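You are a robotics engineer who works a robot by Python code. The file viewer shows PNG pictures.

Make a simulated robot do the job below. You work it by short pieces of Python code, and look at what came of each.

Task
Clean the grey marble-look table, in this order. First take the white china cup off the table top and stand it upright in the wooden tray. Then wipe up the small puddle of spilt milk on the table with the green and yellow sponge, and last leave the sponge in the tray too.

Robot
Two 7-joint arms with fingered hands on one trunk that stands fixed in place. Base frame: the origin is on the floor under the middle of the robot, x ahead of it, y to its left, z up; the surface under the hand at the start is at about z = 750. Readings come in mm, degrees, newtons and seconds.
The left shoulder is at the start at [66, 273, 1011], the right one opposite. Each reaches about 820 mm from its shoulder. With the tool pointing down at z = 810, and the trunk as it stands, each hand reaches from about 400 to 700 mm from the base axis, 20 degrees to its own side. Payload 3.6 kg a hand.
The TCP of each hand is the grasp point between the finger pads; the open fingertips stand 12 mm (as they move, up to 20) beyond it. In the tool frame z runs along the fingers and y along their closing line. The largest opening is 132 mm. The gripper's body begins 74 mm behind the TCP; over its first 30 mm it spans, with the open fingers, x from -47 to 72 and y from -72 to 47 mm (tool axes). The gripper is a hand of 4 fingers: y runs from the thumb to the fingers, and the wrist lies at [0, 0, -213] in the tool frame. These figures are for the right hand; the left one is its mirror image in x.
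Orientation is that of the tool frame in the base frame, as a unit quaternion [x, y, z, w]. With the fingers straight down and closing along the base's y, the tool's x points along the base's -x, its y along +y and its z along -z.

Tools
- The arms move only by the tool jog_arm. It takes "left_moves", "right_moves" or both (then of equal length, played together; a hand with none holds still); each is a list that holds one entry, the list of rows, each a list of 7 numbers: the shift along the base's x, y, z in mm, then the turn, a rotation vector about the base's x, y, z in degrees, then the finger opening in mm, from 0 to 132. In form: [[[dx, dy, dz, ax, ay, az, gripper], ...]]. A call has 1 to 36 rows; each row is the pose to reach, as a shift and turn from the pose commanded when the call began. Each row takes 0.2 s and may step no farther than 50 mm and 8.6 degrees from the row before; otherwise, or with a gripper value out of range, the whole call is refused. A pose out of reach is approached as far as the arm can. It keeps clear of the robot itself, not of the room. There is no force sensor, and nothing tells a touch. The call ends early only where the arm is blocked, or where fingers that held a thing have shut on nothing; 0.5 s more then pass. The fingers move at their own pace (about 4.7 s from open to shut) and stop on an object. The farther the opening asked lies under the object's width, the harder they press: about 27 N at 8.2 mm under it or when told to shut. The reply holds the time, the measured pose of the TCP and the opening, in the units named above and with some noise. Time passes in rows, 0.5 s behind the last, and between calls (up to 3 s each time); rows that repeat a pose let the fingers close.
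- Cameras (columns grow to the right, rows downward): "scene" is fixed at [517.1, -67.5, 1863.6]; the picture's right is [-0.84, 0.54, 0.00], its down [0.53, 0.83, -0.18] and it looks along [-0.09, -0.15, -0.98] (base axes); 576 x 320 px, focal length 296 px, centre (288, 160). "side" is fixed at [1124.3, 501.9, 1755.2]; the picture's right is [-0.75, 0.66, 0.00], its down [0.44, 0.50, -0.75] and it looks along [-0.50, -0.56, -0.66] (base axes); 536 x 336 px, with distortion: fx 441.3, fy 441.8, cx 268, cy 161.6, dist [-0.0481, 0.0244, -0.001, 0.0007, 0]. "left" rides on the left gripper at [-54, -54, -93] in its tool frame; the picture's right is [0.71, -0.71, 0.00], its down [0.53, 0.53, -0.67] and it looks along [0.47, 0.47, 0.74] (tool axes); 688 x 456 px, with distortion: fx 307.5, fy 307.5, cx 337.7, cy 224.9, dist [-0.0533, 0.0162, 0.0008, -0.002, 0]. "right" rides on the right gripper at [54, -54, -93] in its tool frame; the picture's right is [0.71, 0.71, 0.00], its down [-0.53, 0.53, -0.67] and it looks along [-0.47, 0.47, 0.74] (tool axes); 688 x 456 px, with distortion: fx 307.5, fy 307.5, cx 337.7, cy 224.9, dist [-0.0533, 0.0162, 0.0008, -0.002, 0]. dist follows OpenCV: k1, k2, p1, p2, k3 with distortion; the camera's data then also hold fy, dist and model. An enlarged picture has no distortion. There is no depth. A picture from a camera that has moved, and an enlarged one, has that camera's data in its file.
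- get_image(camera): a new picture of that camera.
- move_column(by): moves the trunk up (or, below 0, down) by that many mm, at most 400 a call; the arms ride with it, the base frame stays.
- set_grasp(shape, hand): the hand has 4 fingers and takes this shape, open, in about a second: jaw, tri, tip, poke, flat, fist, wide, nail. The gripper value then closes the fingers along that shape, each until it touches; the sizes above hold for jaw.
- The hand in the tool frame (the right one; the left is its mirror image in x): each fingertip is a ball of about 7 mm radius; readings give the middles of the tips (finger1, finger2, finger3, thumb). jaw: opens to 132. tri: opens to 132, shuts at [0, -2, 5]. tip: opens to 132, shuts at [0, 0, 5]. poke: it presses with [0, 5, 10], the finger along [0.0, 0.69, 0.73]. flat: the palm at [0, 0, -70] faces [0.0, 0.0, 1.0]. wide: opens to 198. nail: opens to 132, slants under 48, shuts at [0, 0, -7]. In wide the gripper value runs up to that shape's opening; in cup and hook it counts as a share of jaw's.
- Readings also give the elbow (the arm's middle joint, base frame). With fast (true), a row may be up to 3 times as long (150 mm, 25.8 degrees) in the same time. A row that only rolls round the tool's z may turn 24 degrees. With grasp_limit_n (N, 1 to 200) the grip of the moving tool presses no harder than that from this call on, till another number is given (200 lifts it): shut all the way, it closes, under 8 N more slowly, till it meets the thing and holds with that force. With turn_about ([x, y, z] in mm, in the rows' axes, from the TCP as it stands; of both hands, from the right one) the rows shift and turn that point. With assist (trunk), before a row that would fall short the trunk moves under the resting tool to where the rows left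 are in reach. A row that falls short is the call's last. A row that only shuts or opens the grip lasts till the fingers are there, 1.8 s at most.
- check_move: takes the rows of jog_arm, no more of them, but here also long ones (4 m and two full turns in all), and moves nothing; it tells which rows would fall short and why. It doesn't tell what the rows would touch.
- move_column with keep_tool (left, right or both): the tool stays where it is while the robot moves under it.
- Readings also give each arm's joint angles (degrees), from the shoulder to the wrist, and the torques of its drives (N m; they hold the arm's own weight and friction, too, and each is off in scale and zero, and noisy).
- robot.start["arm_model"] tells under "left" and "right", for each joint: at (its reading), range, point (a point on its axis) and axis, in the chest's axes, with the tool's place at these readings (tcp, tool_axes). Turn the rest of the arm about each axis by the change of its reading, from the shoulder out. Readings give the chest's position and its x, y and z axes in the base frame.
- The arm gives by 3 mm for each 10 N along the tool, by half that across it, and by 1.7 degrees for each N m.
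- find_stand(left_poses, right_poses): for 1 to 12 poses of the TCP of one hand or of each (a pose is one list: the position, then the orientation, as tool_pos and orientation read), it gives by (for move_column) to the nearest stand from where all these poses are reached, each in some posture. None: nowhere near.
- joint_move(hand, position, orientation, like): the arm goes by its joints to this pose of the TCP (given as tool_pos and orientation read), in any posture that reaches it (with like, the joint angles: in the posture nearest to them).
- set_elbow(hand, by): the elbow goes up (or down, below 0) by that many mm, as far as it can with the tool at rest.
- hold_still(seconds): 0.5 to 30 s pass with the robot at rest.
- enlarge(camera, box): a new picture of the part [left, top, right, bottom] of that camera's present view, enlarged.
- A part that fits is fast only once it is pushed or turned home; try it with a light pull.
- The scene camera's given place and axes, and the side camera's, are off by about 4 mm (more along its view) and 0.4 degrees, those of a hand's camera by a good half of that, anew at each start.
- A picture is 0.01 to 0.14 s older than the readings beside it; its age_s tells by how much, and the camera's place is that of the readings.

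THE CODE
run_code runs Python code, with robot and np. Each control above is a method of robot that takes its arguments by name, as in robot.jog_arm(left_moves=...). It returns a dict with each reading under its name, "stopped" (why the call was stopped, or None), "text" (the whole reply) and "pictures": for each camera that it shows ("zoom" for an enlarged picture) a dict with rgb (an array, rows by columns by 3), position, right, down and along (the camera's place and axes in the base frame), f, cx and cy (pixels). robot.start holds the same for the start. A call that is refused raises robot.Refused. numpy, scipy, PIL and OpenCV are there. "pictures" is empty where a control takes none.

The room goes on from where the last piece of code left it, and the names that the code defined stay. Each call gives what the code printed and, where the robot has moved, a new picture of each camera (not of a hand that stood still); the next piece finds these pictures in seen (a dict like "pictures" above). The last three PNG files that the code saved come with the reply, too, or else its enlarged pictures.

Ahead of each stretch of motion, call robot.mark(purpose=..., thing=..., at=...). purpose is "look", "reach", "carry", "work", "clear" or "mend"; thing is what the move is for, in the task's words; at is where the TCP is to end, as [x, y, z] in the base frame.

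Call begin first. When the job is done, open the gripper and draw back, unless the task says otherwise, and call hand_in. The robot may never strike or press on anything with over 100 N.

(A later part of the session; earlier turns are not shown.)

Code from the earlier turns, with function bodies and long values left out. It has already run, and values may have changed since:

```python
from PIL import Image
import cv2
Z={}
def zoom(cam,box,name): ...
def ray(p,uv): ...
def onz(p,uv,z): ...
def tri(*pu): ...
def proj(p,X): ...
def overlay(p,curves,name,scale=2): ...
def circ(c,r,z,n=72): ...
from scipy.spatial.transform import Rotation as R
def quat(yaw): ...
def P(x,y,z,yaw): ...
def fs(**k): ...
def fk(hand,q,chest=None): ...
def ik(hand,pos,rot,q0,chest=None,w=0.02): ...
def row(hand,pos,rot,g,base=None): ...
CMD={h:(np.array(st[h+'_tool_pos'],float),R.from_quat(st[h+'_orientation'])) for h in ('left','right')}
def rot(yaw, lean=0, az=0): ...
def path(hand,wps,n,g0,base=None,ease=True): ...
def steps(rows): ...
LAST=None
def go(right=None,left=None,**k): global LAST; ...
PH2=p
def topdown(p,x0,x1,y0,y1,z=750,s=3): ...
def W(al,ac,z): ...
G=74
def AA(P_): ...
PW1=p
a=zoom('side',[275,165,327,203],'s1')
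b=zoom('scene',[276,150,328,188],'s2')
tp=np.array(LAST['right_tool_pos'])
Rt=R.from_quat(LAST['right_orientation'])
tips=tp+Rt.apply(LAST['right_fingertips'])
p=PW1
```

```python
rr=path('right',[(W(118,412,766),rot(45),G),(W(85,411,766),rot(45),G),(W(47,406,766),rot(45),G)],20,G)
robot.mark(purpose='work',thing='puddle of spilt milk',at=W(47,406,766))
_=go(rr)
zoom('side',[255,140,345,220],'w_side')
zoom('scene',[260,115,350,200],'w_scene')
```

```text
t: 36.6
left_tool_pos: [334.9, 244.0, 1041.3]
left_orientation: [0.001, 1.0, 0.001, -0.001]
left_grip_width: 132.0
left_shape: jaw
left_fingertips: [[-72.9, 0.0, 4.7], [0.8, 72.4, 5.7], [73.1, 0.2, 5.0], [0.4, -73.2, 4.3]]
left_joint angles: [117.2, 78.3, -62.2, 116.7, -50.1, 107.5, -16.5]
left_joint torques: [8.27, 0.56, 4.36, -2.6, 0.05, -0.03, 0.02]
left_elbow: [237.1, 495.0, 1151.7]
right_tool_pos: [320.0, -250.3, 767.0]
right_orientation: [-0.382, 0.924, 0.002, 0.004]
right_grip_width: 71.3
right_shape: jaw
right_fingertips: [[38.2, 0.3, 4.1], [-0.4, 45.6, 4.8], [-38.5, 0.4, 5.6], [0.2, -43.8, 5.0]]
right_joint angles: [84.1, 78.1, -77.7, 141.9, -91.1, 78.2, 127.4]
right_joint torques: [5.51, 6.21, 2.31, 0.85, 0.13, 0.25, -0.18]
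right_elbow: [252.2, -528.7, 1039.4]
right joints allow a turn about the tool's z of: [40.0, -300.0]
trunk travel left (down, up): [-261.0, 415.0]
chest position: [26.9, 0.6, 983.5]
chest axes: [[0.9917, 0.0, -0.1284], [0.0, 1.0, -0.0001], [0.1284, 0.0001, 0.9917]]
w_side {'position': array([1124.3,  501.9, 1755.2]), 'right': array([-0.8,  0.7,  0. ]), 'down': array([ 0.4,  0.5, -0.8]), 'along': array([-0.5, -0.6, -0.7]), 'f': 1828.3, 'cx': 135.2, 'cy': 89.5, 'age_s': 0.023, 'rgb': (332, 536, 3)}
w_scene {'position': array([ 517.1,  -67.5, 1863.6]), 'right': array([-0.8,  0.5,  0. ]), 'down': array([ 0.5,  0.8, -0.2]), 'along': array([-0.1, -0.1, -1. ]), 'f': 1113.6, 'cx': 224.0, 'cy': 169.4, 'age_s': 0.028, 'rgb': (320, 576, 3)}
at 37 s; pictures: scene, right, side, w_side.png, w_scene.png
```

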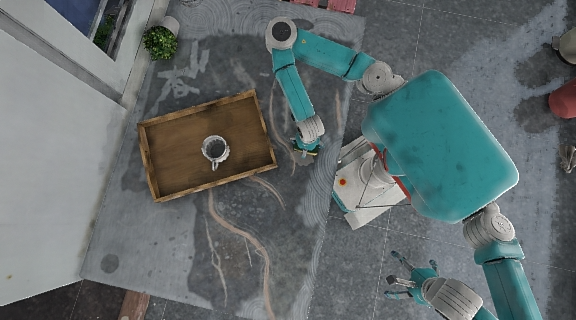

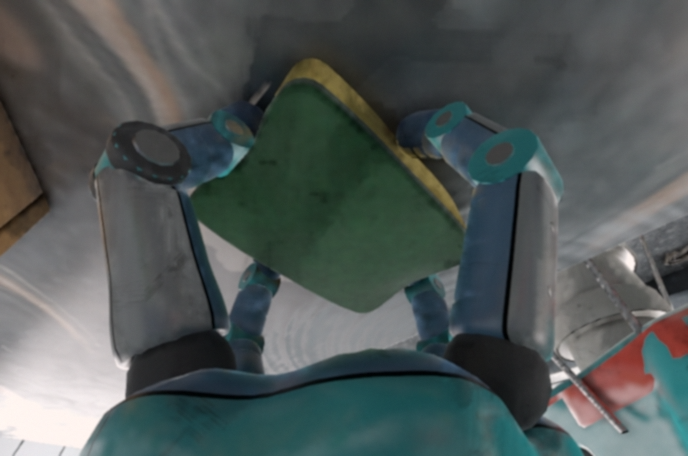

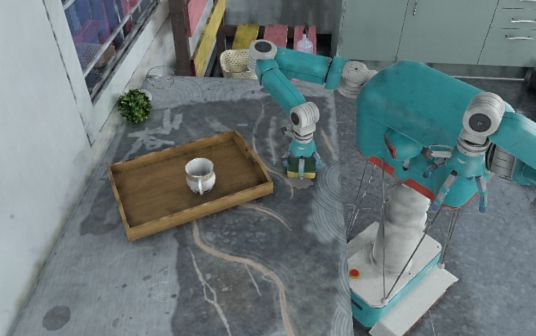

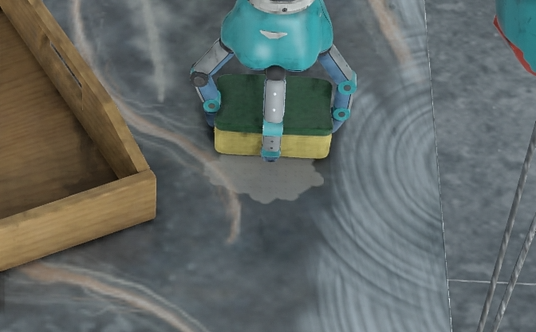

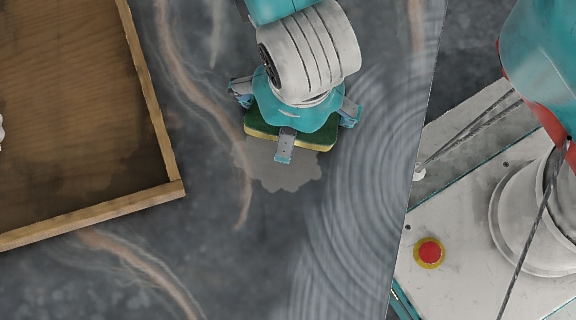

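```python
print([AA(onz(Z['w_scene'],uv,750)) for uv in [(231,150),(233,163),(270,192),(292,192),(322,175),(320,155)]], AA(onz(seen['right'],(260,92),750)))
def ovals(nl,n,al=(48,122),ac=(396,422),z=766,ph0=0):
    t=np.linspace(0,2*np.pi*nl,n+1)[1:]+ph0
    A=(al[0]+al[1])/2-(al[1]-al[0])/2*np.cos(t)
    C=(ac[0]+ac[1])/2+(ac[1]-ac[0])/2*np.tanh(2.5*np.sin(t))/np.tanh(2.5)
    return np.array([row('right',W(a_,c_,z),rot(45),G,CMD['right']) for a_,c_ in zip(A,C)])
rr=ovals(1.5,36);print(steps(rr))
ck=robot.check_move(right_moves=[rr.tolist()])['text'];print(ck)
if ck.startswith('every row'):
    robot.mark(purpose='work',thing='puddle of spilt milk',at=(CMD['right'][0]+rr[-1,:3]).tolist())
    _=go(rr)
    zoom('side',[255,140,345,220],'w_side')
    zoom('scene',[260,115,350,200],'w_scene')
```

```text
[array([102. , 454.5]), array([114.7, 449.6]), array([135.7, 406.5]), array([130.8, 384.8]), array([107.1, 358.7]), array([ 87.3, 364.9])] [ 39.7 451.2]
(np.float64(10.746786286113192), np.float64(0.0))
every row is in reach
right fingertips at the last pose, as now bent (base frame): [[348.0, -228.0, 760.0], [342.0, -169.0, 760.0], [402.0, -174.0, 760.0], [406.0, -232.0, 760.0]]
t: 44.2
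left_tool_pos: [334.9, 243.9, 1041.4]
left_orientation: [0.001, 1.0, 0.001, -0.001]
left_grip_width: 132.0
left_shape: jaw
left_fingertips: [[-72.9, 0.0, 4.7], [0.8, 72.4, 5.7], [73.1, 0.2, 5.0], [0.4, -73.2, 4.3]]
left_joint angles: [117.2, 78.3, -62.2, 116.7, -50.1, 107.5, -16.5]
left_joint torques: [7.89, 0.64, 4.41, -2.54, 0.06, -0.09, -0.04]
left_elbow: [237.1, 495.0, 1151.7]
right_tool_pos: [375.8, -200.7, 765.9]
right_orientation: [-0.382, 0.924, 0.0, 0.002]
right_grip_width: 70.8
right_shape: jaw
right_fingertips: [[38.2, 0.3, 4.1], [-0.4, 45.6, 4.8], [-38.5, 0.4, 5.6], [0.2, -43.8, 5.0]]
right_joint angles: [88.0, 64.7, -78.6, 128.1, -89.7, 80.3, 127.2]
right_joint torques: [7.54, 4.59, 3.13, 0.46, 0.1, -0.16, -0.15]
right_elbow: [305.6, -479.8, 1025.0]
right joints allow a turn about the tool's z of: [40.0, -300.0]
trunk travel left (down, up): [-261.0, 415.0]
chest position: [26.9, 0.5, 983.5]
chest axes: [[0.9917, 0.0, -0.1284], [0.0, 1.0, 0.0], [0.1284, 0.0, 0.9917]]
w_side {'position': array([1124.3,  501.9, 1755.2]), 'right': array([-0.8,  0.7,  0. ]), 'down': array([ 0.4,  0.5, -0.8]), 'along': array([-0.5, -0.6, -0.7]), 'f': 1828.3, 'cx': 135.2, 'cy': 89.5, 'age_s': 0.023, 'rgb': (332, 536, 3)}
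w_scene {'position': array([ 517.1,  -67.5, 1863.6]), 'right': array([-0.8,  0.5,  0. ]), 'down': array([ 0.5,  0.8, -0.2]), 'along': array([-0.1, -0.1, -1. ]), 'f': 1113.6, 'cx': 224.0, 'cy': 169.4, 'age_s': 0.028, 'rgb': (320, 576, 3)}
at 44 s; pictures: scene, right, side, w_side.png, w_scene.png
```

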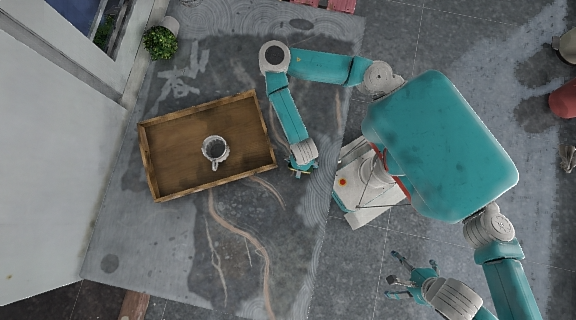

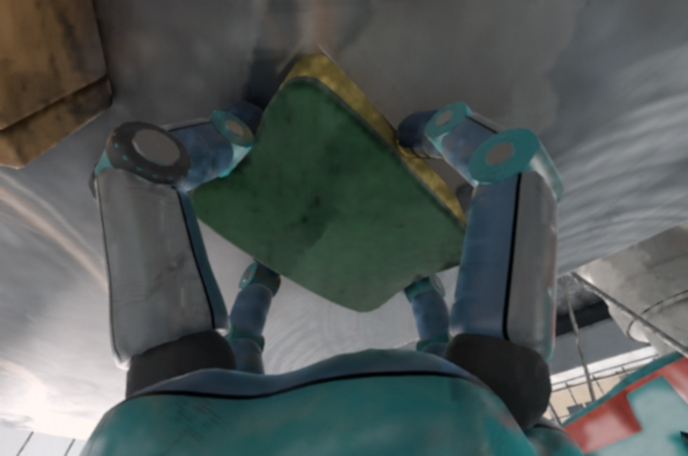

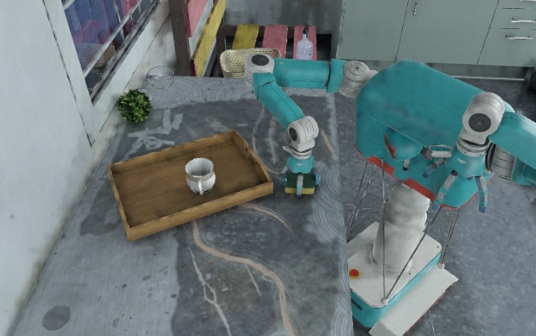

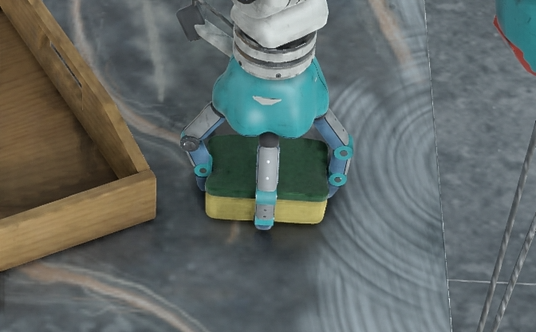

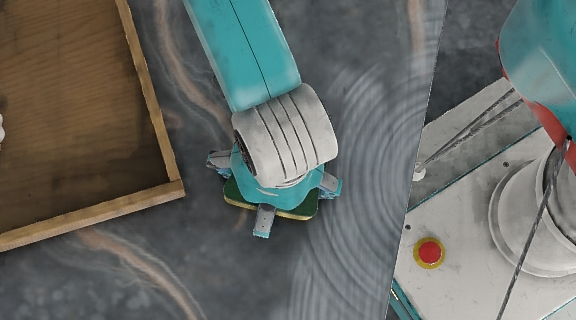

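```python
PW2=seen['right']
rr=ovals(1.5,36,al=(47,124),ph0=np.pi);print(steps(rr))
robot.mark(purpose='work',thing='puddle of spilt milk',at=(CMD['right'][0]+rr[-1,:3]).tolist())
_=go(rr)
zoom('side',[260,150,335,200],'w_side')
zoom('scene',[268,125,338,180],'w_scene')
```

```text
(np.float64(9.964586240138912), np.float64(0.0))
t: 51.9
left_tool_pos: [334.7, 244.0, 1041.4]
left_orientation: [0.001, 1.0, 0.001, -0.001]
left_grip_width: 132.0
left_shape: jaw
left_fingertips: [[-72.9, 0.0, 4.7], [0.8, 72.4, 5.7], [73.1, 0.2, 5.0], [0.4, -73.2, 4.3]]
left_joint angles: [117.4, 78.3, -62.1, 116.6, -50.0, 107.6, -16.5]
left_joint torques: [8.24, 0.59, 4.38, -2.76, 0.02, -0.05, 0.02]
left_elbow: [236.0, 496.0, 1149.4]
right_tool_pos: [320.8, -254.5, 767.0]
right_orientation: [-0.382, 0.924, 0.002, 0.002]
right_grip_width: 70.7
right_shape: jaw
right_fingertips: [[38.2, 0.3, 4.1], [-0.4, 45.6, 4.8], [-38.5, 0.4, 5.6], [-0.1, -43.3, 5.3]]
right_joint angles: [85.1, 78.7, -79.0, 141.6, -90.7, 77.5, 126.6]
right_joint torques: [5.79, 5.18, 2.71, -0.32, -0.14, 0.35, -0.2]
right_elbow: [248.0, -527.7, 1041.3]
right joints allow a turn about the tool's z of: [40.0, -290.0]
trunk travel left (down, up): [-261.0, 415.0]
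chest position: [28.3, 0.4, 983.2]
chest axes: [[0.9916, 0.0, -0.1291], [0.0, 1.0, -0.0001], [0.1291, 0.0001, 0.9916]]
w_side {'position': array([1124.3,  501.9, 1755.2]), 'right': array([-0.8,  0.7,  0. ]), 'down': array([ 0.4,  0.5, -0.8]), 'along': array([-0.5, -0.6, -0.7]), 'f': 2929.2, 'cx': 71.8, 'cy': 76.8, 'age_s': 0.039, 'rgb': (332, 536, 3)}
w_scene {'position': array([ 517.1,  -67.5, 1863.6]), 'right': array([-0.8,  0.5,  0. ]), 'down': array([ 0.5,  0.8, -0.2]), 'along': array([-0.1, -0.1, -1. ]), 'f': 1721.0, 'cx': 200.7, 'cy': 203.6, 'age_s': 0.044, 'rgb': (320, 576, 3)}
at 52 s; pictures: scene, right, side, w_side.png, w_scene.png
```

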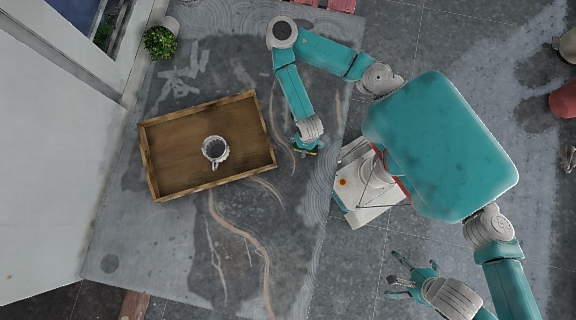

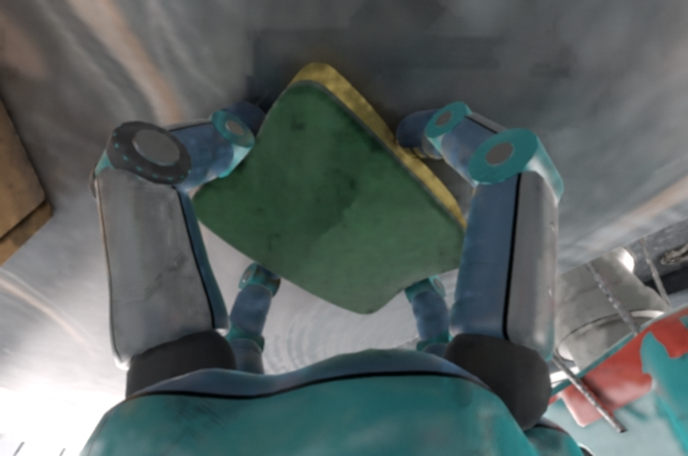

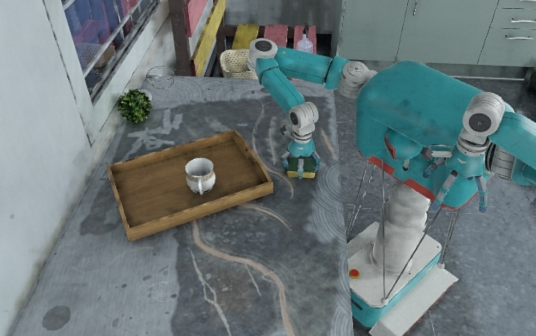

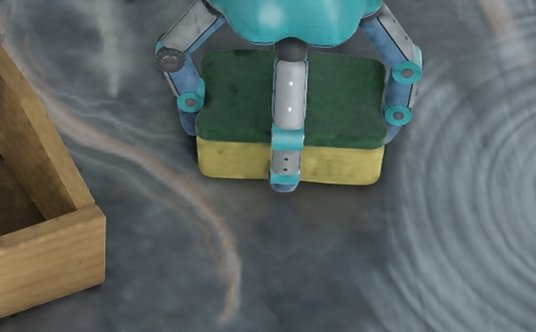

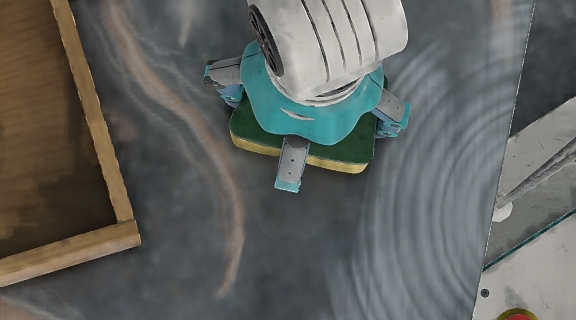

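```python
def stretch(p,lo,hi): return np.clip((np.asarray(p['rgb']).astype(float)-lo)/(hi-lo)*255,0,255).astype(np.uint8)
Image.fromarray(np.vstack([stretch(Z['pud_scene'],50,140),stretch(Z['w_scene'],50,140)])).save('cmp.png')
rr=path('right',[(W(126,409,766),rot(45),G)],13,G)
robot.mark(purpose='work',thing='puddle of spilt milk',at=W(126,409,766))
_=go(rr)
p=robot.get_image(camera='right')['pictures']['right']
Image.fromarray(np.vstack([stretch(PW2,50,150)[:230],stretch(p,50,150)[:230]])).save('cmp2.png')
```

```text
t: 54.9
left_tool_pos: [334.8, 243.9, 1041.7]
left_orientation: [0.001, 1.0, 0.001, -0.001]
left_grip_width: 132.0
left_shape: jaw
left_fingertips: [[-72.9, 0.0, 4.7], [0.8, 72.4, 5.7], [73.1, 0.2, 5.0], [0.4, -73.2, 4.3]]
left_joint angles: [117.3, 78.3, -62.1, 116.6, -50.0, 107.6, -16.5]
left_joint torques: [7.45, 0.9, 4.02, -2.2, -0.02, -0.15, -0.04]
left_elbow: [238.3, 495.9, 1156.3]
right_tool_pos: [377.8, -198.7, 767.7]
right_orientation: [-0.382, 0.924, 0.001, 0.002]
right_grip_width: 70.8
right_shape: jaw
right_fingertips: [[38.2, 0.3, 4.1], [-0.4, 45.6, 4.8], [-38.5, 0.4, 5.6], [-0.1, -43.3, 5.3]]
right_joint angles: [88.8, 64.3, -79.3, 127.6, -89.3, 80.0, 127.1]
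right_joint torques: [7.36, 5.27, 3.05, -0.19, -0.16, -0.13, -0.17]
right_elbow: [309.3, -476.2, 1029.6]
right joints allow a turn about the tool's z of: [40.0, -300.0]
trunk travel left (down, up): [-261.0, 415.0]
chest position: [27.8, 0.1, 982.4]
chest axes: [[0.9917, 0.0, -0.1287], [0.0, 1.0, 0.0], [0.1287, 0.0, 0.9917]]
at 55 s; pictures: scene, right, side, cmp.png, cmp2.png
```

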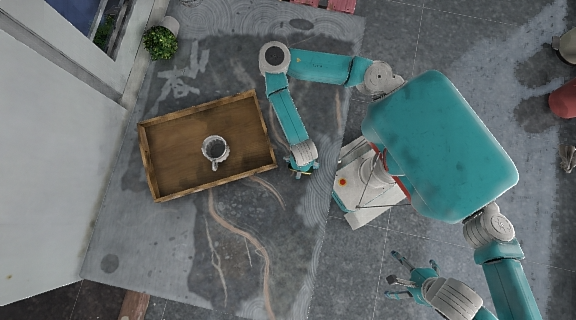

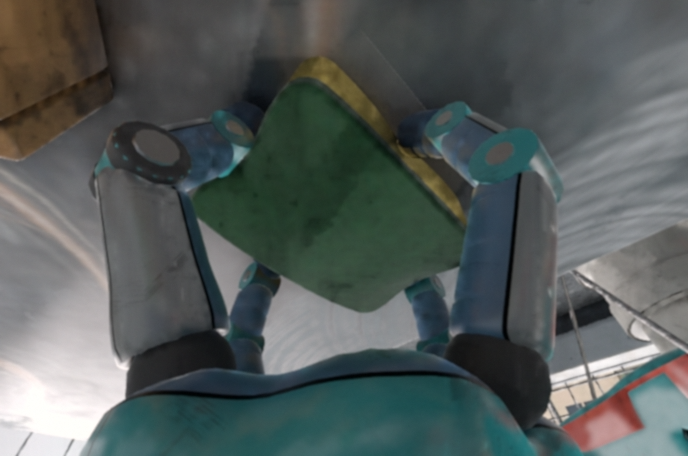

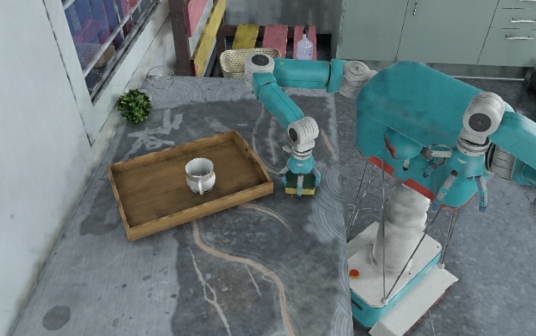

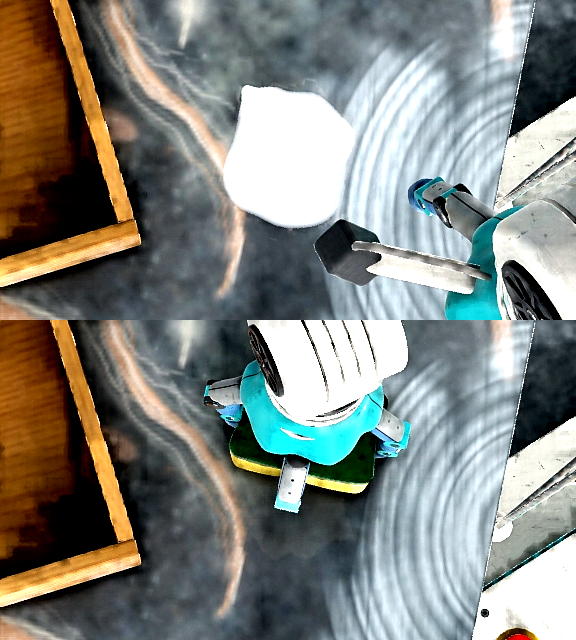

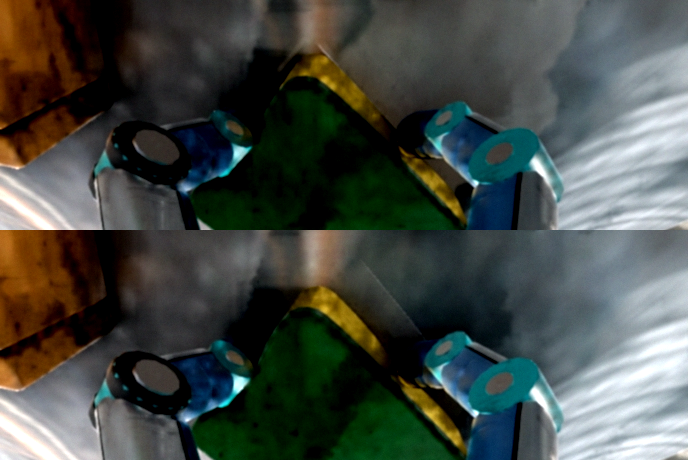

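```python
print([AA(onz(p,uv,750)) for uv in ((365,35),(422,102))],[AA(onz(p,uv,721)) for uv in ((365,35),(422,102))])
q=zoom('right',[270,0,570,200],'w_r')
Image.fromarray(stretch(q,40,130)).save('w_r2.png')
```

```text
[array([ 81.2, 441.4]), array([ 80.8, 411.3])] [array([ 83.1, 436.2]), array([ 82.7, 398.2])]
w_r {'position': array([ 378.2, -273.8,  859.9]), 'right': array([-1.,  0.,  0.]), 'down': array([0. , 0.7, 0.7]), 'along': array([ 0. ,  0.7, -0.7]), 'f': 659.3, 'cx': 156.4, 'cy': 505.7, 'age_s': 0.043, 'rgb': (452, 688, 3)}
at 55 s; pictures: w_r.png, w_r2.png
```

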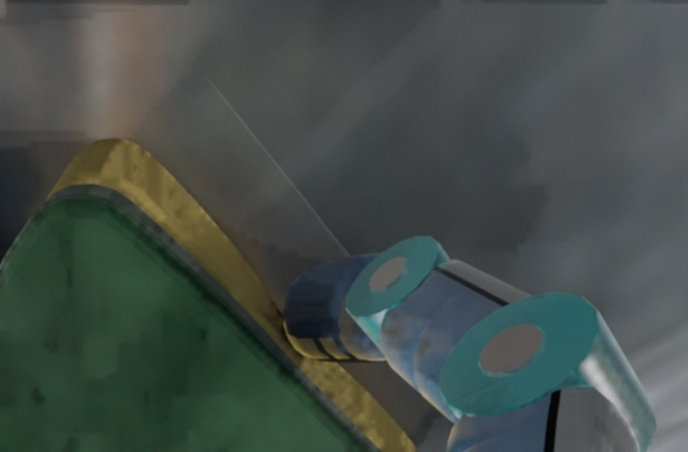

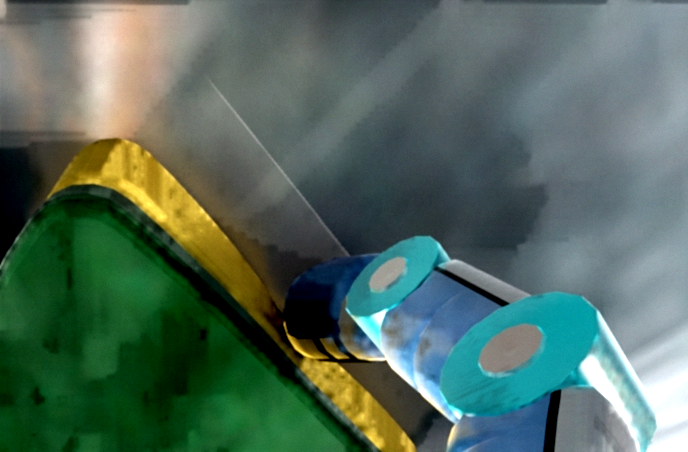

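```python
rr=path('right',[(W(112,411,765.5),rot(45),G),(W(70,409,765.5),rot(45),G)],16,G)
robot.mark(purpose='work',thing='puddle of spilt milk',at=W(70,409,765.5))
_=go(rr)
U=np.array([.965,-.263,0]);V=np.array([.263,.965,0]);O=np.array([415.5,-386,0])
T=O+U*96-V*48;print(T)
c0=CMD['right'][0].copy()
rr=path('right',[(c0+[2,-3,32],rot(44),G),([385,-310,856],rot(26),G),([460,-405,862],rot(-6),G),([T[0],T[1],838],rot(-15),G)],16,G)
print(steps(rr));print(rr[:,:3]+c0)
ck=robot.check_move(right_moves=[rr.tolist()+[row('right',[T[0],T[1],780],rot(-15),G,CMD['right'])]])['text'];print(ck)
if ck.startswith('every row'):
    robot.mark(purpose='carry',thing='green and yellow sponge',at=[T[0],T[1],780])
    _=go(rr)
    zoom('side',[260,150,335,200],'w_side')
    zoom('scene',[268,125,338,180],'w_scene')
    Image.fromarray(np.vstack([stretch(Z['pud_scene'],50,140),stretch(Z['w_scene'],50,140)])).save('cmp.png')
```

```text
t: 58.3
left_tool_pos: [334.9, 244.0, 1041.3]
left_orientation: [0.001, 1.0, 0.001, -0.001]
left_grip_width: 132.0
left_shape: jaw
left_fingertips: [[-72.9, 0.0, 4.7], [0.8, 72.4, 5.7], [73.1, 0.2, 5.0], [0.4, -73.2, 4.3]]
left_joint angles: [117.3, 78.3, -62.1, 116.7, -50.0, 107.5, -16.5]
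left_joint torques: [8.01, 0.57, 4.35, -2.45, 0.05, -0.05, -0.01]
left_elbow: [238.3, 495.9, 1156.3]
right_tool_pos: [339.3, -237.2, 765.6]
right_orientation: [-0.381, 0.925, 0.003, 0.002]
right_grip_width: 70.8
right_shape: jaw
right_fingertips: [[38.2, 0.3, 4.1], [-0.4, 45.6, 4.8], [-38.5, 0.4, 5.6], [-0.1, -43.3, 5.3]]
right_joint angles: [85.9, 74.1, -78.9, 137.5, -90.6, 78.4, 127.1]
right_joint torques: [5.55, 6.09, 2.25, 0.78, 0.18, 0.28, -0.22]
right_elbow: [270.8, -516.5, 1034.4]
right joints allow a turn about the tool's z of: [40.0, -300.0]
trunk travel left (down, up): [-261.0, 415.0]
chest position: [27.8, 0.2, 982.3]
chest axes: [[0.9917, 0.0, -0.1287], [0.0, 1.0, -0.0002], [0.1287, 0.0002, 0.9917]]
[ 495.5 -457.6    0. ]
(np.float64(29.0632688110362), np.float64(6.3303879891601795))
[[ 338.9 -240.   773.8]
 [ 340.  -241.6  791. ]
 [ 343.1 -246.4  808.3]
 [ 352.1 -260.5  828.1]
 [ 365.2 -280.7  844.3]
 [ 379.2 -301.7  854.2]
 [ 392.  -319.5  857.1]
 [ 405.1 -336.2  858.9]
 [ 418.6 -352.8  860.3]
 [ 432.6 -369.7  861.2]
 [ 446.8 -387.4  861.8]
 [ 461.1 -406.5  862. ]
 [ 475.  -426.5  855.9]
 [ 485.5 -442.3  847.1]
 [ 492.4 -452.8  840.8]
 [ 495.5 -457.6  838. ]]
every row is in reach
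right fingertips at the last pose, as now bent (base frame): [[458.0, -446.0, 774.0], [507.0, -411.0, 774.0], [532.0, -466.0, 774.0], [484.0, -497.0, 774.0]]
t: 62.0
left_tool_pos: [335.0, 243.8, 1041.4]
left_orientation: [0.001, 1.0, 0.001, -0.001]
left_grip_width: 132.0
left_shape: jaw
left_fingertips: [[-72.9, 0.0, 4.7], [0.8, 72.4, 5.7], [73.1, 0.2, 5.0], [0.4, -73.2, 4.3]]
left_joint angles: [117.2, 78.3, -62.2, 116.7, -50.1, 107.5, -16.5]
left_joint torques: [7.8, 0.47, 4.29, -2.59, 0.03, -0.06, -0.01]
left_elbow: [238.3, 495.9, 1156.3]
right_tool_pos: [496.0, -456.3, 836.4]
right_orientation: [0.132, 0.991, -0.002, 0.0]
right_grip_width: 70.8
right_shape: jaw
right_fingertips: [[38.2, 0.3, 4.1], [-0.4, 45.6, 4.8], [-38.5, 0.4, 5.6], [0.0, -43.4, 5.2]]
right_joint angles: [87.6, 85.6, -77.7, 90.2, -78.0, 86.8, 128.7]
right_joint torques: [7.74, 6.64, 3.84, -0.8, 0.04, 0.2, -0.14]
right_elbow: [219.8, -543.1, 1062.2]
right joints allow a turn about the tool's z of: [40.0, -300.0]
trunk travel left (down, up): [-261.0, 415.0]
chest position: [27.8, -0.1, 982.9]
chest axes: [[0.9917, 0.0, -0.1283], [0.0, 1.0, 0.0001], [0.1283, -0.0001, 0.9917]]
w_side {'position': array([1124.3,  501.9, 1755.2]), 'right': array([-0.8,  0.7,  0. ]), 'down': array([ 0.4,  0.5, -0.8]), 'along': array([-0.5, -0.6, -0.7]), 'f': 2929.2, 'cx': 71.8, 'cy': 76.8, 'age_s': 0.017, 'rgb': (332, 536, 3)}
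w_scene {'position': array([ 517.1,  -67.5, 1863.6]), 'right': array([-0.8,  0.5,  0. ]), 'down': array([ 0.5,  0.8, -0.2]), 'along': array([-0.1, -0.1, -1. ]), 'f': 1721.0, 'cx': 200.7, 'cy': 203.6, 'age_s': 0.022, 'rgb': (320, 576, 3)}
at 62 s; pictures: scene, right, side, w_side.png, w_scene.png, cmp.png
```

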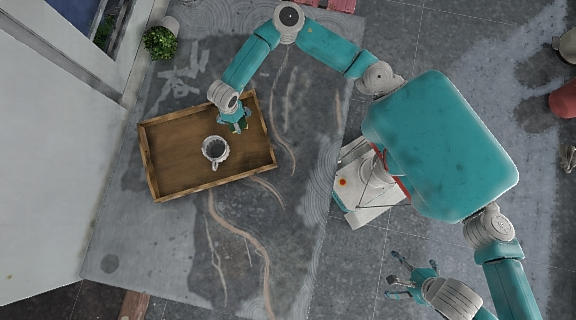

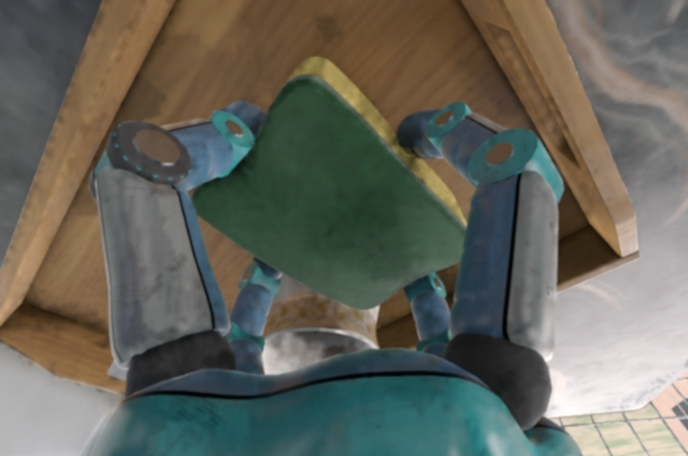

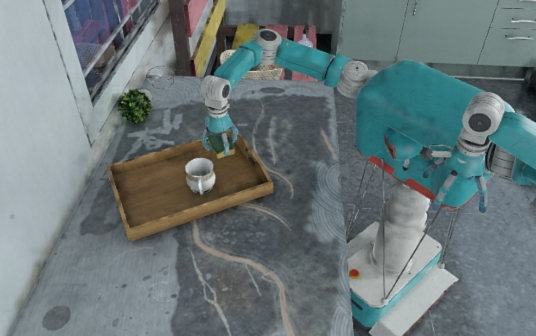

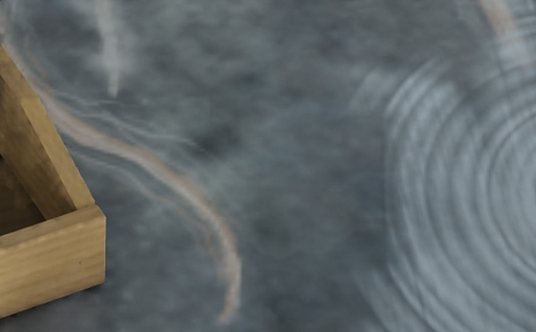

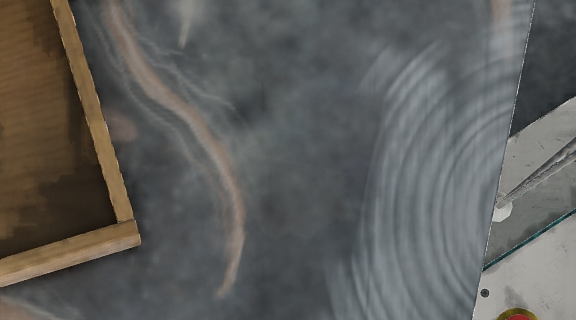

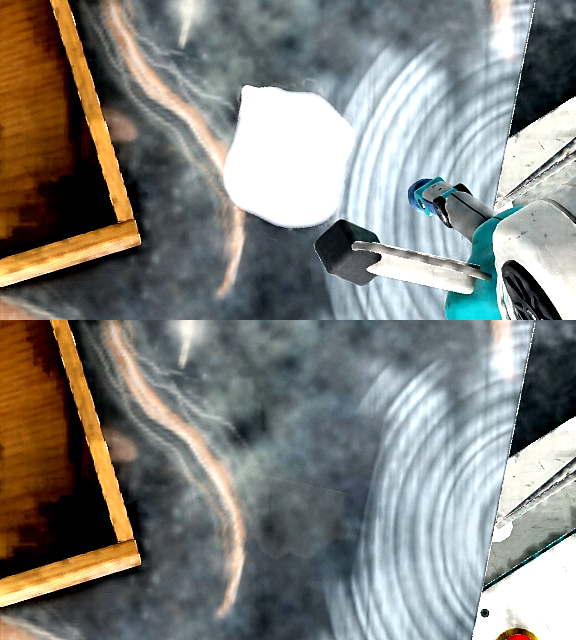

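```python
def avg(cam,box,n=4):
    ps=[robot.enlarge(camera=cam,box=box)['pictures']['zoom'] for _ in range(n)]
    q=dict(ps[0]);q['rgb']=np.mean([np.asarray(x['rgb'],float) for x in ps],0);return q
a=avg('scene',[281,132,325,174]);b=avg('side',[276,162,322,194])
Image.fromarray(cv2.resize(stretch(a,60,115),None,fx=1.6,fy=1.6)).save('a.png')
Image.fromarray(cv2.resize(stretch(b,70,130),None,fx=1.6,fy=1.6)).save('b.png')
from scipy.ndimage import map_coordinates
def prof(q):
    out=[]
    for al in range(60,150,3):
        uv=proj(q,np.array([W(al,ac,750) for ac in range(380,420)]))
        out.append([al]+[map_coordinates(np.asarray(q['rgb'],float)[...,c],uv.T[::-1],order=1).mean() for c in range(3)])
    return np.array(out)
print(np.c_[prof(a),prof(Z['pud_scene'])[:,1:]])
```

```text
[[ 60.   85.2  91.   93.9 167.4 166.5 167. ]
 [ 63.   84.7  90.6  93.5 167.4 166.8 166.8]
 [ 66.   83.4  89.3  92.  167.1 166.3 166.4]
 [ 69.   83.6  89.3  91.8 167.2 166.3 166.4]
 [ 72.   83.9  89.3  91.3 166.9 166.1 166. ]
 [ 75.   83.   87.9  89.8 166.3 166.  165.7]
 [ 78.   81.9  86.7  88.6 166.  165.5 165.5]
 [ 81.   81.7  86.   88.  166.1 165.4 165.4]
 [ 84.   83.4  86.7  88.2 165.9 165.5 165.3]
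 [ 87.   82.   85.3  86.6 165.8 165.3 165.4]
 [ 90.   82.5  85.9  87.3 166.1 165.5 165.6]
 [ 93.   82.9  86.1  87.4 166.1 165.7 165.3]
 [ 96.   81.5  85.   86.4 166.4 165.5 165.6]
 [ 99.   80.3  83.5  85.  166.5 165.7 165.7]
 [102.   78.7  81.6  83.  166.1 165.5 165.4]
 [105.   78.5  81.3  82.8 166.1 165.3 165.3]
 [108.   77.5  80.3  82.  165.4 164.7 164.9]
 [111.   76.1  79.1  80.7 164.4 163.9 164.1]
 [114.   75.1  78.1  79.6 163.  162.3 162.8]
 [117.   74.1  76.9  78.4 159.5 159.  159.7]
 [120.   74.8  77.4  78.7 149.4 150.1 151.6]
 [123.   75.7  78.3  79.6 122.8 125.2 128. ]
 [126.   76.9  79.8  81.2  80.3  83.7  86.5]
 [129.   77.4  80.6  82.1  71.4  75.3  77.8]
 [132.   75.   78.5  80.5  71.5  75.4  78.1]
 [135.   74.   77.6  80.1  73.   76.7  79.2]
 [138.   73.3  77.1  79.5  73.1  76.9  79.4]
 [141.   73.7  77.3  79.7  73.5  76.8  79.5]
 [144.   72.7  76.1  78.4  72.3  75.9  78.4]
 [147.   71.8  75.2  77.6  71.6  75.   77.7]]
at 62 s; pictures: a.png, b.png
```

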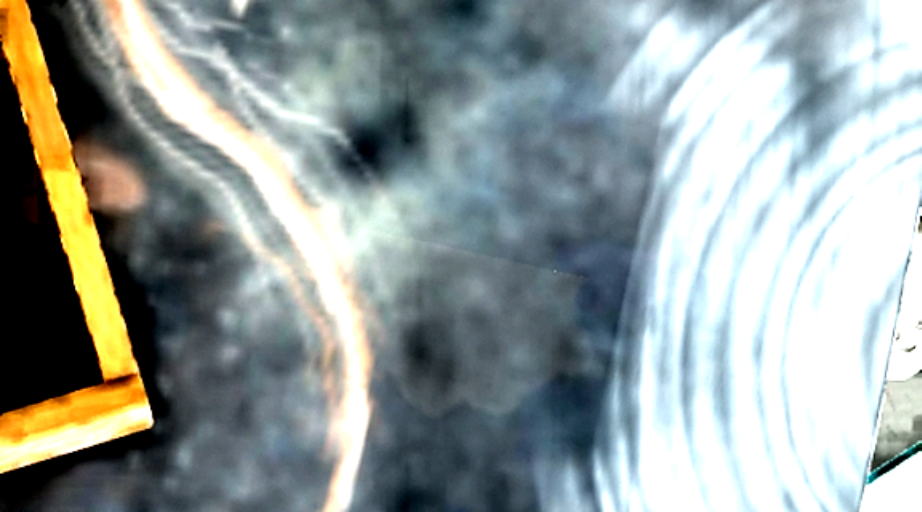

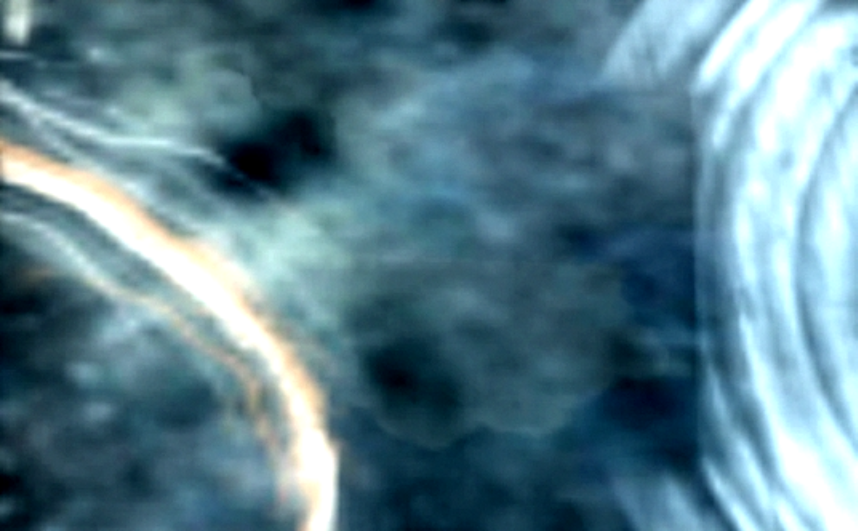

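```python
c0=CMD['right'][0].copy()
e=np.array(W(95,408,765.5))
rr=path('right',[([460,-405,860],rot(-5),G),([392,-300,855],rot(27),G),(e+[3,-6,38],rot(44.5),G),(e,rot(45),G)],17,G)
print(steps(rr))
ck=robot.check_move(right_moves=[rr.tolist()])['text'];print(ck)
if ck.startswith('every row'):
    robot.mark(purpose='carry',thing='green and yellow sponge',at=e.tolist())
    _=go(rr)
    rr=ovals(3,36,al=(95,123),ac=(399,418),z=765.5);print(steps(rr))
    robot.mark(purpose='work',thing='puddle of spilt milk',at=W(48,409,765.5))
    _=go(rr)
    _=go(path('right',[(W(48,409,765.5),rot(45),G)],7,G))
    a=avg('scene',[281,132,325,174],1);b=avg('side',[276,162,322,194],1)
    Image.fromarray(cv2.resize(stretch(a,55,110),None,fx=1.6,fy=1.6)).save('a.png')
    Image.fromarray(cv2.resize(stretch(b,60,125),None,fx=1.6,fy=1.6)).save('b.png')
    print(prof(a))
```

```text
(np.float64(26.865902325473233), np.float64(5.857203164051349))
every row is in reach
right fingertips at the last pose, as now bent (base frame): [[328.0, -247.0, 759.0], [323.0, -187.0, 759.0], [382.0, -193.0, 760.0], [386.0, -251.0, 759.0]]
t: 65.8
left_tool_pos: [334.8, 243.9, 1041.4]
left_orientation: [0.001, 1.0, 0.001, -0.001]
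left_grip_width: 132.0
left_shape: jaw
left_fingertips: [[-72.9, 0.0, 4.7], [0.8, 72.4, 5.7], [73.1, 0.2, 5.0], [0.4, -73.2, 4.3]]
left_joint angles: [117.3, 78.3, -62.1, 116.7, -50.0, 107.6, -16.5]
left_joint torques: [7.53, 0.89, 4.27, -2.63, 0.05, -0.06, -0.02]
left_elbow: [238.3, 495.9, 1156.3]
right_tool_pos: [356.9, -218.5, 764.8]
right_orientation: [-0.383, 0.924, 0.0, 0.001]
right_grip_width: 70.8
right_shape: jaw
right_fingertips: [[38.2, 0.3, 4.1], [-0.4, 45.6, 4.8], [-38.5, 0.4, 5.6], [0.0, -43.4, 5.2]]
right_joint angles: [87.2, 69.2, -79.0, 133.2, -90.1, 79.5, 127.5]
right_joint torques: [6.46, 4.44, 2.43, 0.24, -0.03, -0.09, -0.24]
right_elbow: [288.6, -496.5, 1032.7]
right joints allow a turn about the tool's z of: [40.0, -300.0]
trunk travel left (down, up): [-261.0, 415.0]
chest position: [27.8, -0.0, 982.2]
chest axes: [[0.9917, 0.0, -0.1287], [0.0, 1.0, 0.0], [0.1287, 0.0, 0.9917]]
(np.float64(8.868639982932573), np.float64(0.0))
t: 73.4
left_tool_pos: [334.8, 244.1, 1041.4]
left_orientation: [0.001, 1.0, 0.001, -0.001]
left_grip_width: 132.0
left_shape: jaw
left_fingertips: [[-72.9, 0.0, 4.7], [0.8, 72.4, 5.7], [73.1, 0.2, 5.0], [0.4, -73.2, 4.3]]
left_joint angles: [117.0, 78.3, -62.3, 117.0, -50.2, 107.2, -16.5]
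left_joint torques: [7.88, 0.62, 4.33, -2.62, 0.06, -0.05, -0.01]
left_elbow: [234.0, 496.2, 1151.9]
right_tool_pos: [356.4, -218.8, 764.8]
right_orientation: [-0.383, 0.924, 0.003, 0.001]
right_grip_width: 70.6
right_shape: jaw
right_fingertips: [[38.2, 0.3, 4.1], [-0.4, 45.6, 4.8], [-38.5, 0.4, 5.6], [-0.3, -42.0, 5.4]]
right_joint angles: [86.7, 69.2, -79.1, 133.3, -90.5, 79.1, 127.5]
right_joint torques: [6.28, 6.45, 2.53, -0.05, -0.12, 0.38, -0.27]
right_elbow: [287.5, -495.2, 1031.4]
right joints allow a turn about the tool's z of: [40.0, -300.0]
trunk travel left (down, up): [-261.0, 415.0]
chest position: [27.3, 0.3, 984.1]
chest axes: [[0.992, 0.0, -0.1266], [0.0, 1.0, -0.0002], [0.1266, 0.0002, 0.992]]
t: 75.1
left_tool_pos: [334.8, 244.1, 1041.3]
left_orientation: [0.001, 1.0, 0.001, -0.001]
left_grip_width: 132.0
left_shape: jaw
left_fingertips: [[-72.9, 0.0, 4.7], [0.8, 72.4, 5.7], [73.1, 0.2, 5.0], [0.4, -73.2, 4.3]]
left_joint angles: [117.0, 78.3, -62.3, 117.0, -50.2, 107.2, -16.5]
left_joint torques: [7.98, 0.75, 4.37, -2.39, 0.04, -0.08, 0.02]
left_elbow: [234.0, 496.2, 1151.9]
right_tool_pos: [323.4, -251.8, 764.6]
right_orientation: [-0.382, 0.924, 0.0, 0.002]
right_grip_width: 70.6
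right_shape: jaw
right_fingertips: [[38.2, 0.3, 4.1], [-0.4, 45.6, 4.8], [-38.5, 0.4, 5.6], [-0.3, -42.0, 5.4]]
right_joint angles: [84.1, 77.9, -78.7, 141.0, -91.6, 77.7, 126.6]
right_joint torques: [5.23, 6.23, 2.06, 0.38, 0.18, 0.41, -0.21]
right_elbow: [251.8, -530.2, 1041.3]
right joints allow a turn about the tool's z of: [40.0, -290.0]
trunk travel left (down, up): [-261.0, 415.0]
chest position: [27.4, 0.3, 984.1]
chest axes: [[0.9919, 0.0, -0.1267], [0.0, 1.0, -0.0002], [0.1267, 0.0002, 0.9919]]
[[ 60.   60.8 150.5 154.3]
 [ 63.   60.5 149.7 153.9]
 [ 66.   63.4 147.5 151.2]
 [ 69.   50.9  80.5  78.5]
 [ 72.   49.2  62.7  55.4]
 [ 75.   57.3  71.4  62.9]
 [ 78.   84.9  98.3  90.2]
 [ 81.  142.1 136.  105.7]
 [ 84.  133.9 128.8 103.7]
 [ 87.   75.2  76.5  75. ]
 [ 90.   80.2  82.3  81.3]
 [ 93.   80.3  82.6  82.2]
 [ 96.   80.9  85.4  85.6]
 [ 99.   81.6  94.   95.3]
 [102.   76.3  98.6 100.6]
 [105.   71.   82.9  84.7]
 [108.   56.1  60.2  61.9]
 [111.   57.4  62.   63.5]
 [114.   59.9  63.7  65.6]
 [117.   61.   64.6  66.5]
 [120.   61.   64.5  66.5]
 [123.   63.5  67.4  69.1]
 [126.   67.   70.7  72.6]
 [129.   69.   72.8  74.8]
 [132.   69.9  73.6  75.8]
 [135.   71.6  75.2  77.5]
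 [138.   72.2  75.7  78. ]
 [141.   72.3  75.7  78. ]
 [144.   71.5  74.7  77.1]
 [147.   71.   74.4  76.6]]
at 75 s; pictures: scene, right, side, a.png, b.png
```

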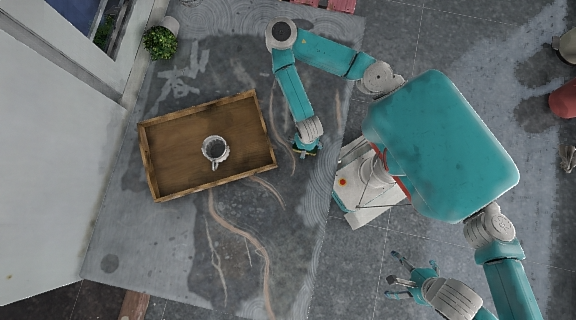

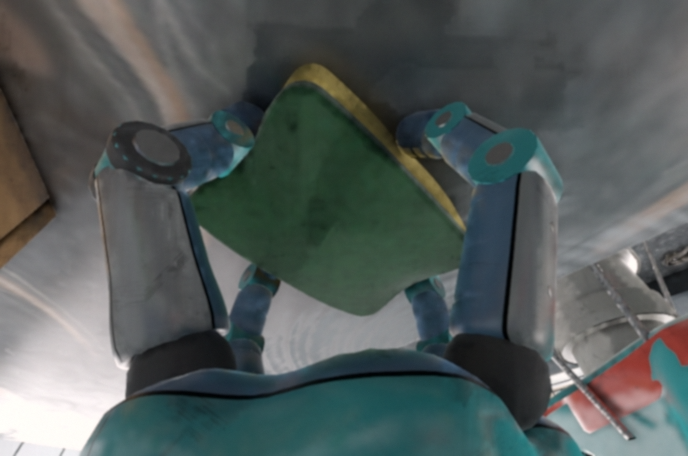

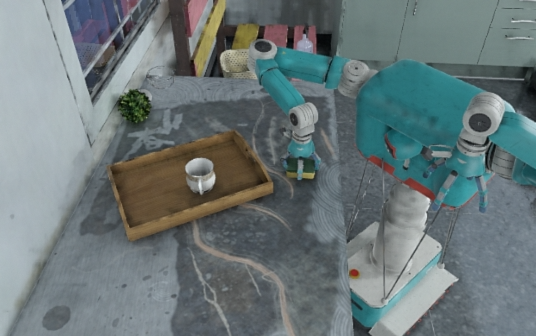

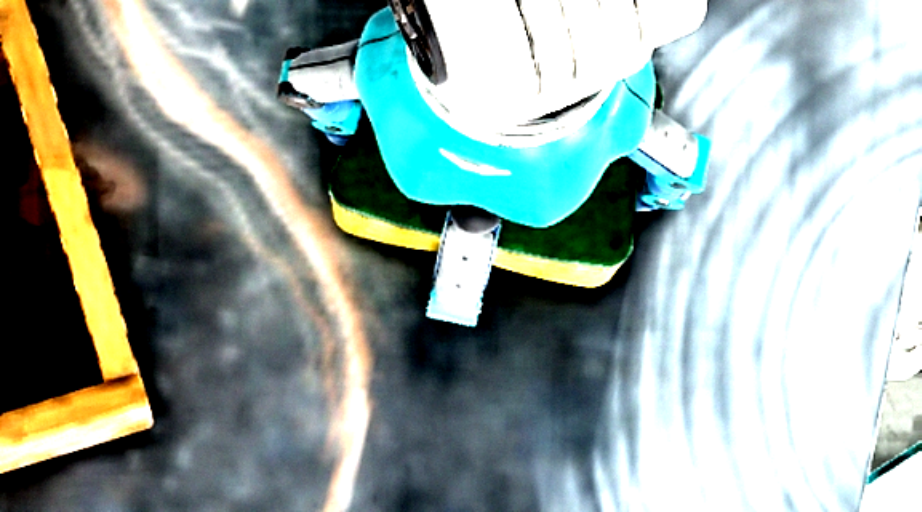

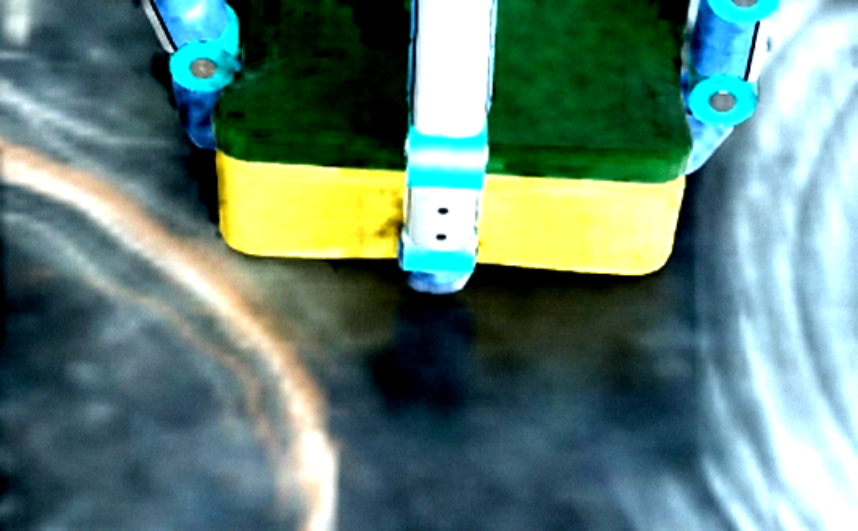

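```python
c0=CMD['right'][0].copy()
rr=path('right',[(c0+[4,-3,32],rot(44),G),([378,-318,856],rot(26),G),([458,-408,860],rot(-6),G),([T[0]-2,T[1]+3,828],rot(-15),G),([T[0],T[1],779.5],rot(-15),G)],19,G)
print(steps(rr));print(rr[:,:3]+c0)
ck=robot.check_move(right_moves=[rr.tolist()])['text'];print(ck)
if ck.startswith('every row'):
    robot.mark(purpose='carry',thing='green and yellow sponge',at=[T[0],T[1],779.5])
    _=go(rr)
    zoom('side',[170,115,270,205],'in_tray')
    a=avg('scene',[275,125,331,178],1);b=avg('side',[270,155,328,198],1)
    Image.fromarray(cv2.resize(stretch(a,60,115),None,fx=1.6,fy=1.6)).save('a.png')
    Image.fromarray(cv2.resize(stretch(b,70,130),None,fx=1.6,fy=1.6)).save('b.png')
```

```text
(np.float64(29.69069213235746), np.float64(5.840713949548711))
[[ 323.7 -255.5  772.4]
 [ 325.2 -256.7  786.6]
 [ 328.5 -259.4  802.1]
 [ 335.7 -267.2  818.7]
 [ 348.1 -281.9  836.4]
 [ 362.2 -299.2  849.3]
 [ 376.2 -315.9  855.7]
 [ 389.1 -330.5  857.1]
 [ 402.3 -345.1  858.1]
 [ 415.8 -359.8  858.9]
 [ 429.4 -374.8  859.5]
 [ 443.1 -390.3  859.9]
 [ 456.8 -406.5  860. ]
 [ 472.8 -426.9  854.9]
 [ 488.4 -447.6  840.5]
 [ 493.9 -455.1  824.7]
 [ 495.1 -456.9  804.5]
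 [ 495.5 -457.5  787.7]
 [ 495.5 -457.6  779.5]]
every row is in reach
right fingertips at the last pose, as now bent (base frame): [[458.0, -446.0, 773.0], [507.0, -412.0, 773.0], [532.0, -466.0, 774.0], [484.0, -498.0, 773.0]]
t: 79.4
left_tool_pos: [335.0, 243.9, 1041.4]
left_orientation: [0.001, 1.0, 0.001, -0.001]
left_grip_width: 132.0
left_shape: jaw
left_fingertips: [[-72.9, 0.0, 4.7], [0.8, 72.4, 5.7], [73.1, 0.2, 5.0], [0.4, -73.2, 4.3]]
left_joint angles: [117.3, 78.3, -62.2, 116.7, -50.0, 107.5, -16.5]
left_joint torques: [7.61, 0.19, 4.31, -2.59, 0.06, -0.07, -0.04]
left_elbow: [234.7, 496.0, 1152.1]
right_tool_pos: [494.6, -455.7, 778.0]
right_orientation: [0.133, 0.991, 0.0, 0.0]
right_grip_width: 71.0
right_shape: jaw
right_fingertips: [[38.2, 0.3, 4.1], [-0.4, 45.6, 4.8], [-38.5, 0.4, 5.6], [-1.0, -44.9, 5.6]]
right_joint angles: [83.3, 84.4, -81.8, 91.6, -80.0, 78.2, 129.4]
right_joint torques: [7.91, 8.38, 3.92, -0.12, 0.0, 0.11, -0.19]
right_elbow: [222.6, -543.8, 1044.3]
right joints allow a turn about the tool's z of: [40.0, -300.0]
trunk travel left (down, up): [-261.0, 415.0]
chest position: [27.1, 0.3, 983.4]
chest axes: [[0.9917, 0.0, -0.1286], [0.0, 1.0, 0.0], [0.1286, 0.0, 0.9917]]
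in_tray {'position': array([1124.3,  501.9, 1755.2]), 'right': array([-0.8,  0.7,  0. ]), 'down': array([ 0.4,  0.5, -0.8]), 'along': array([-0.5, -0.6, -0.7]), 'f': 1624.8, 'cx': 445.3, 'cy': 171.5, 'age_s': 0.025, 'rgb': (332, 536, 3)}
at 79 s; pictures: scene, right, side, in_tray.png, a.png, b.png
```

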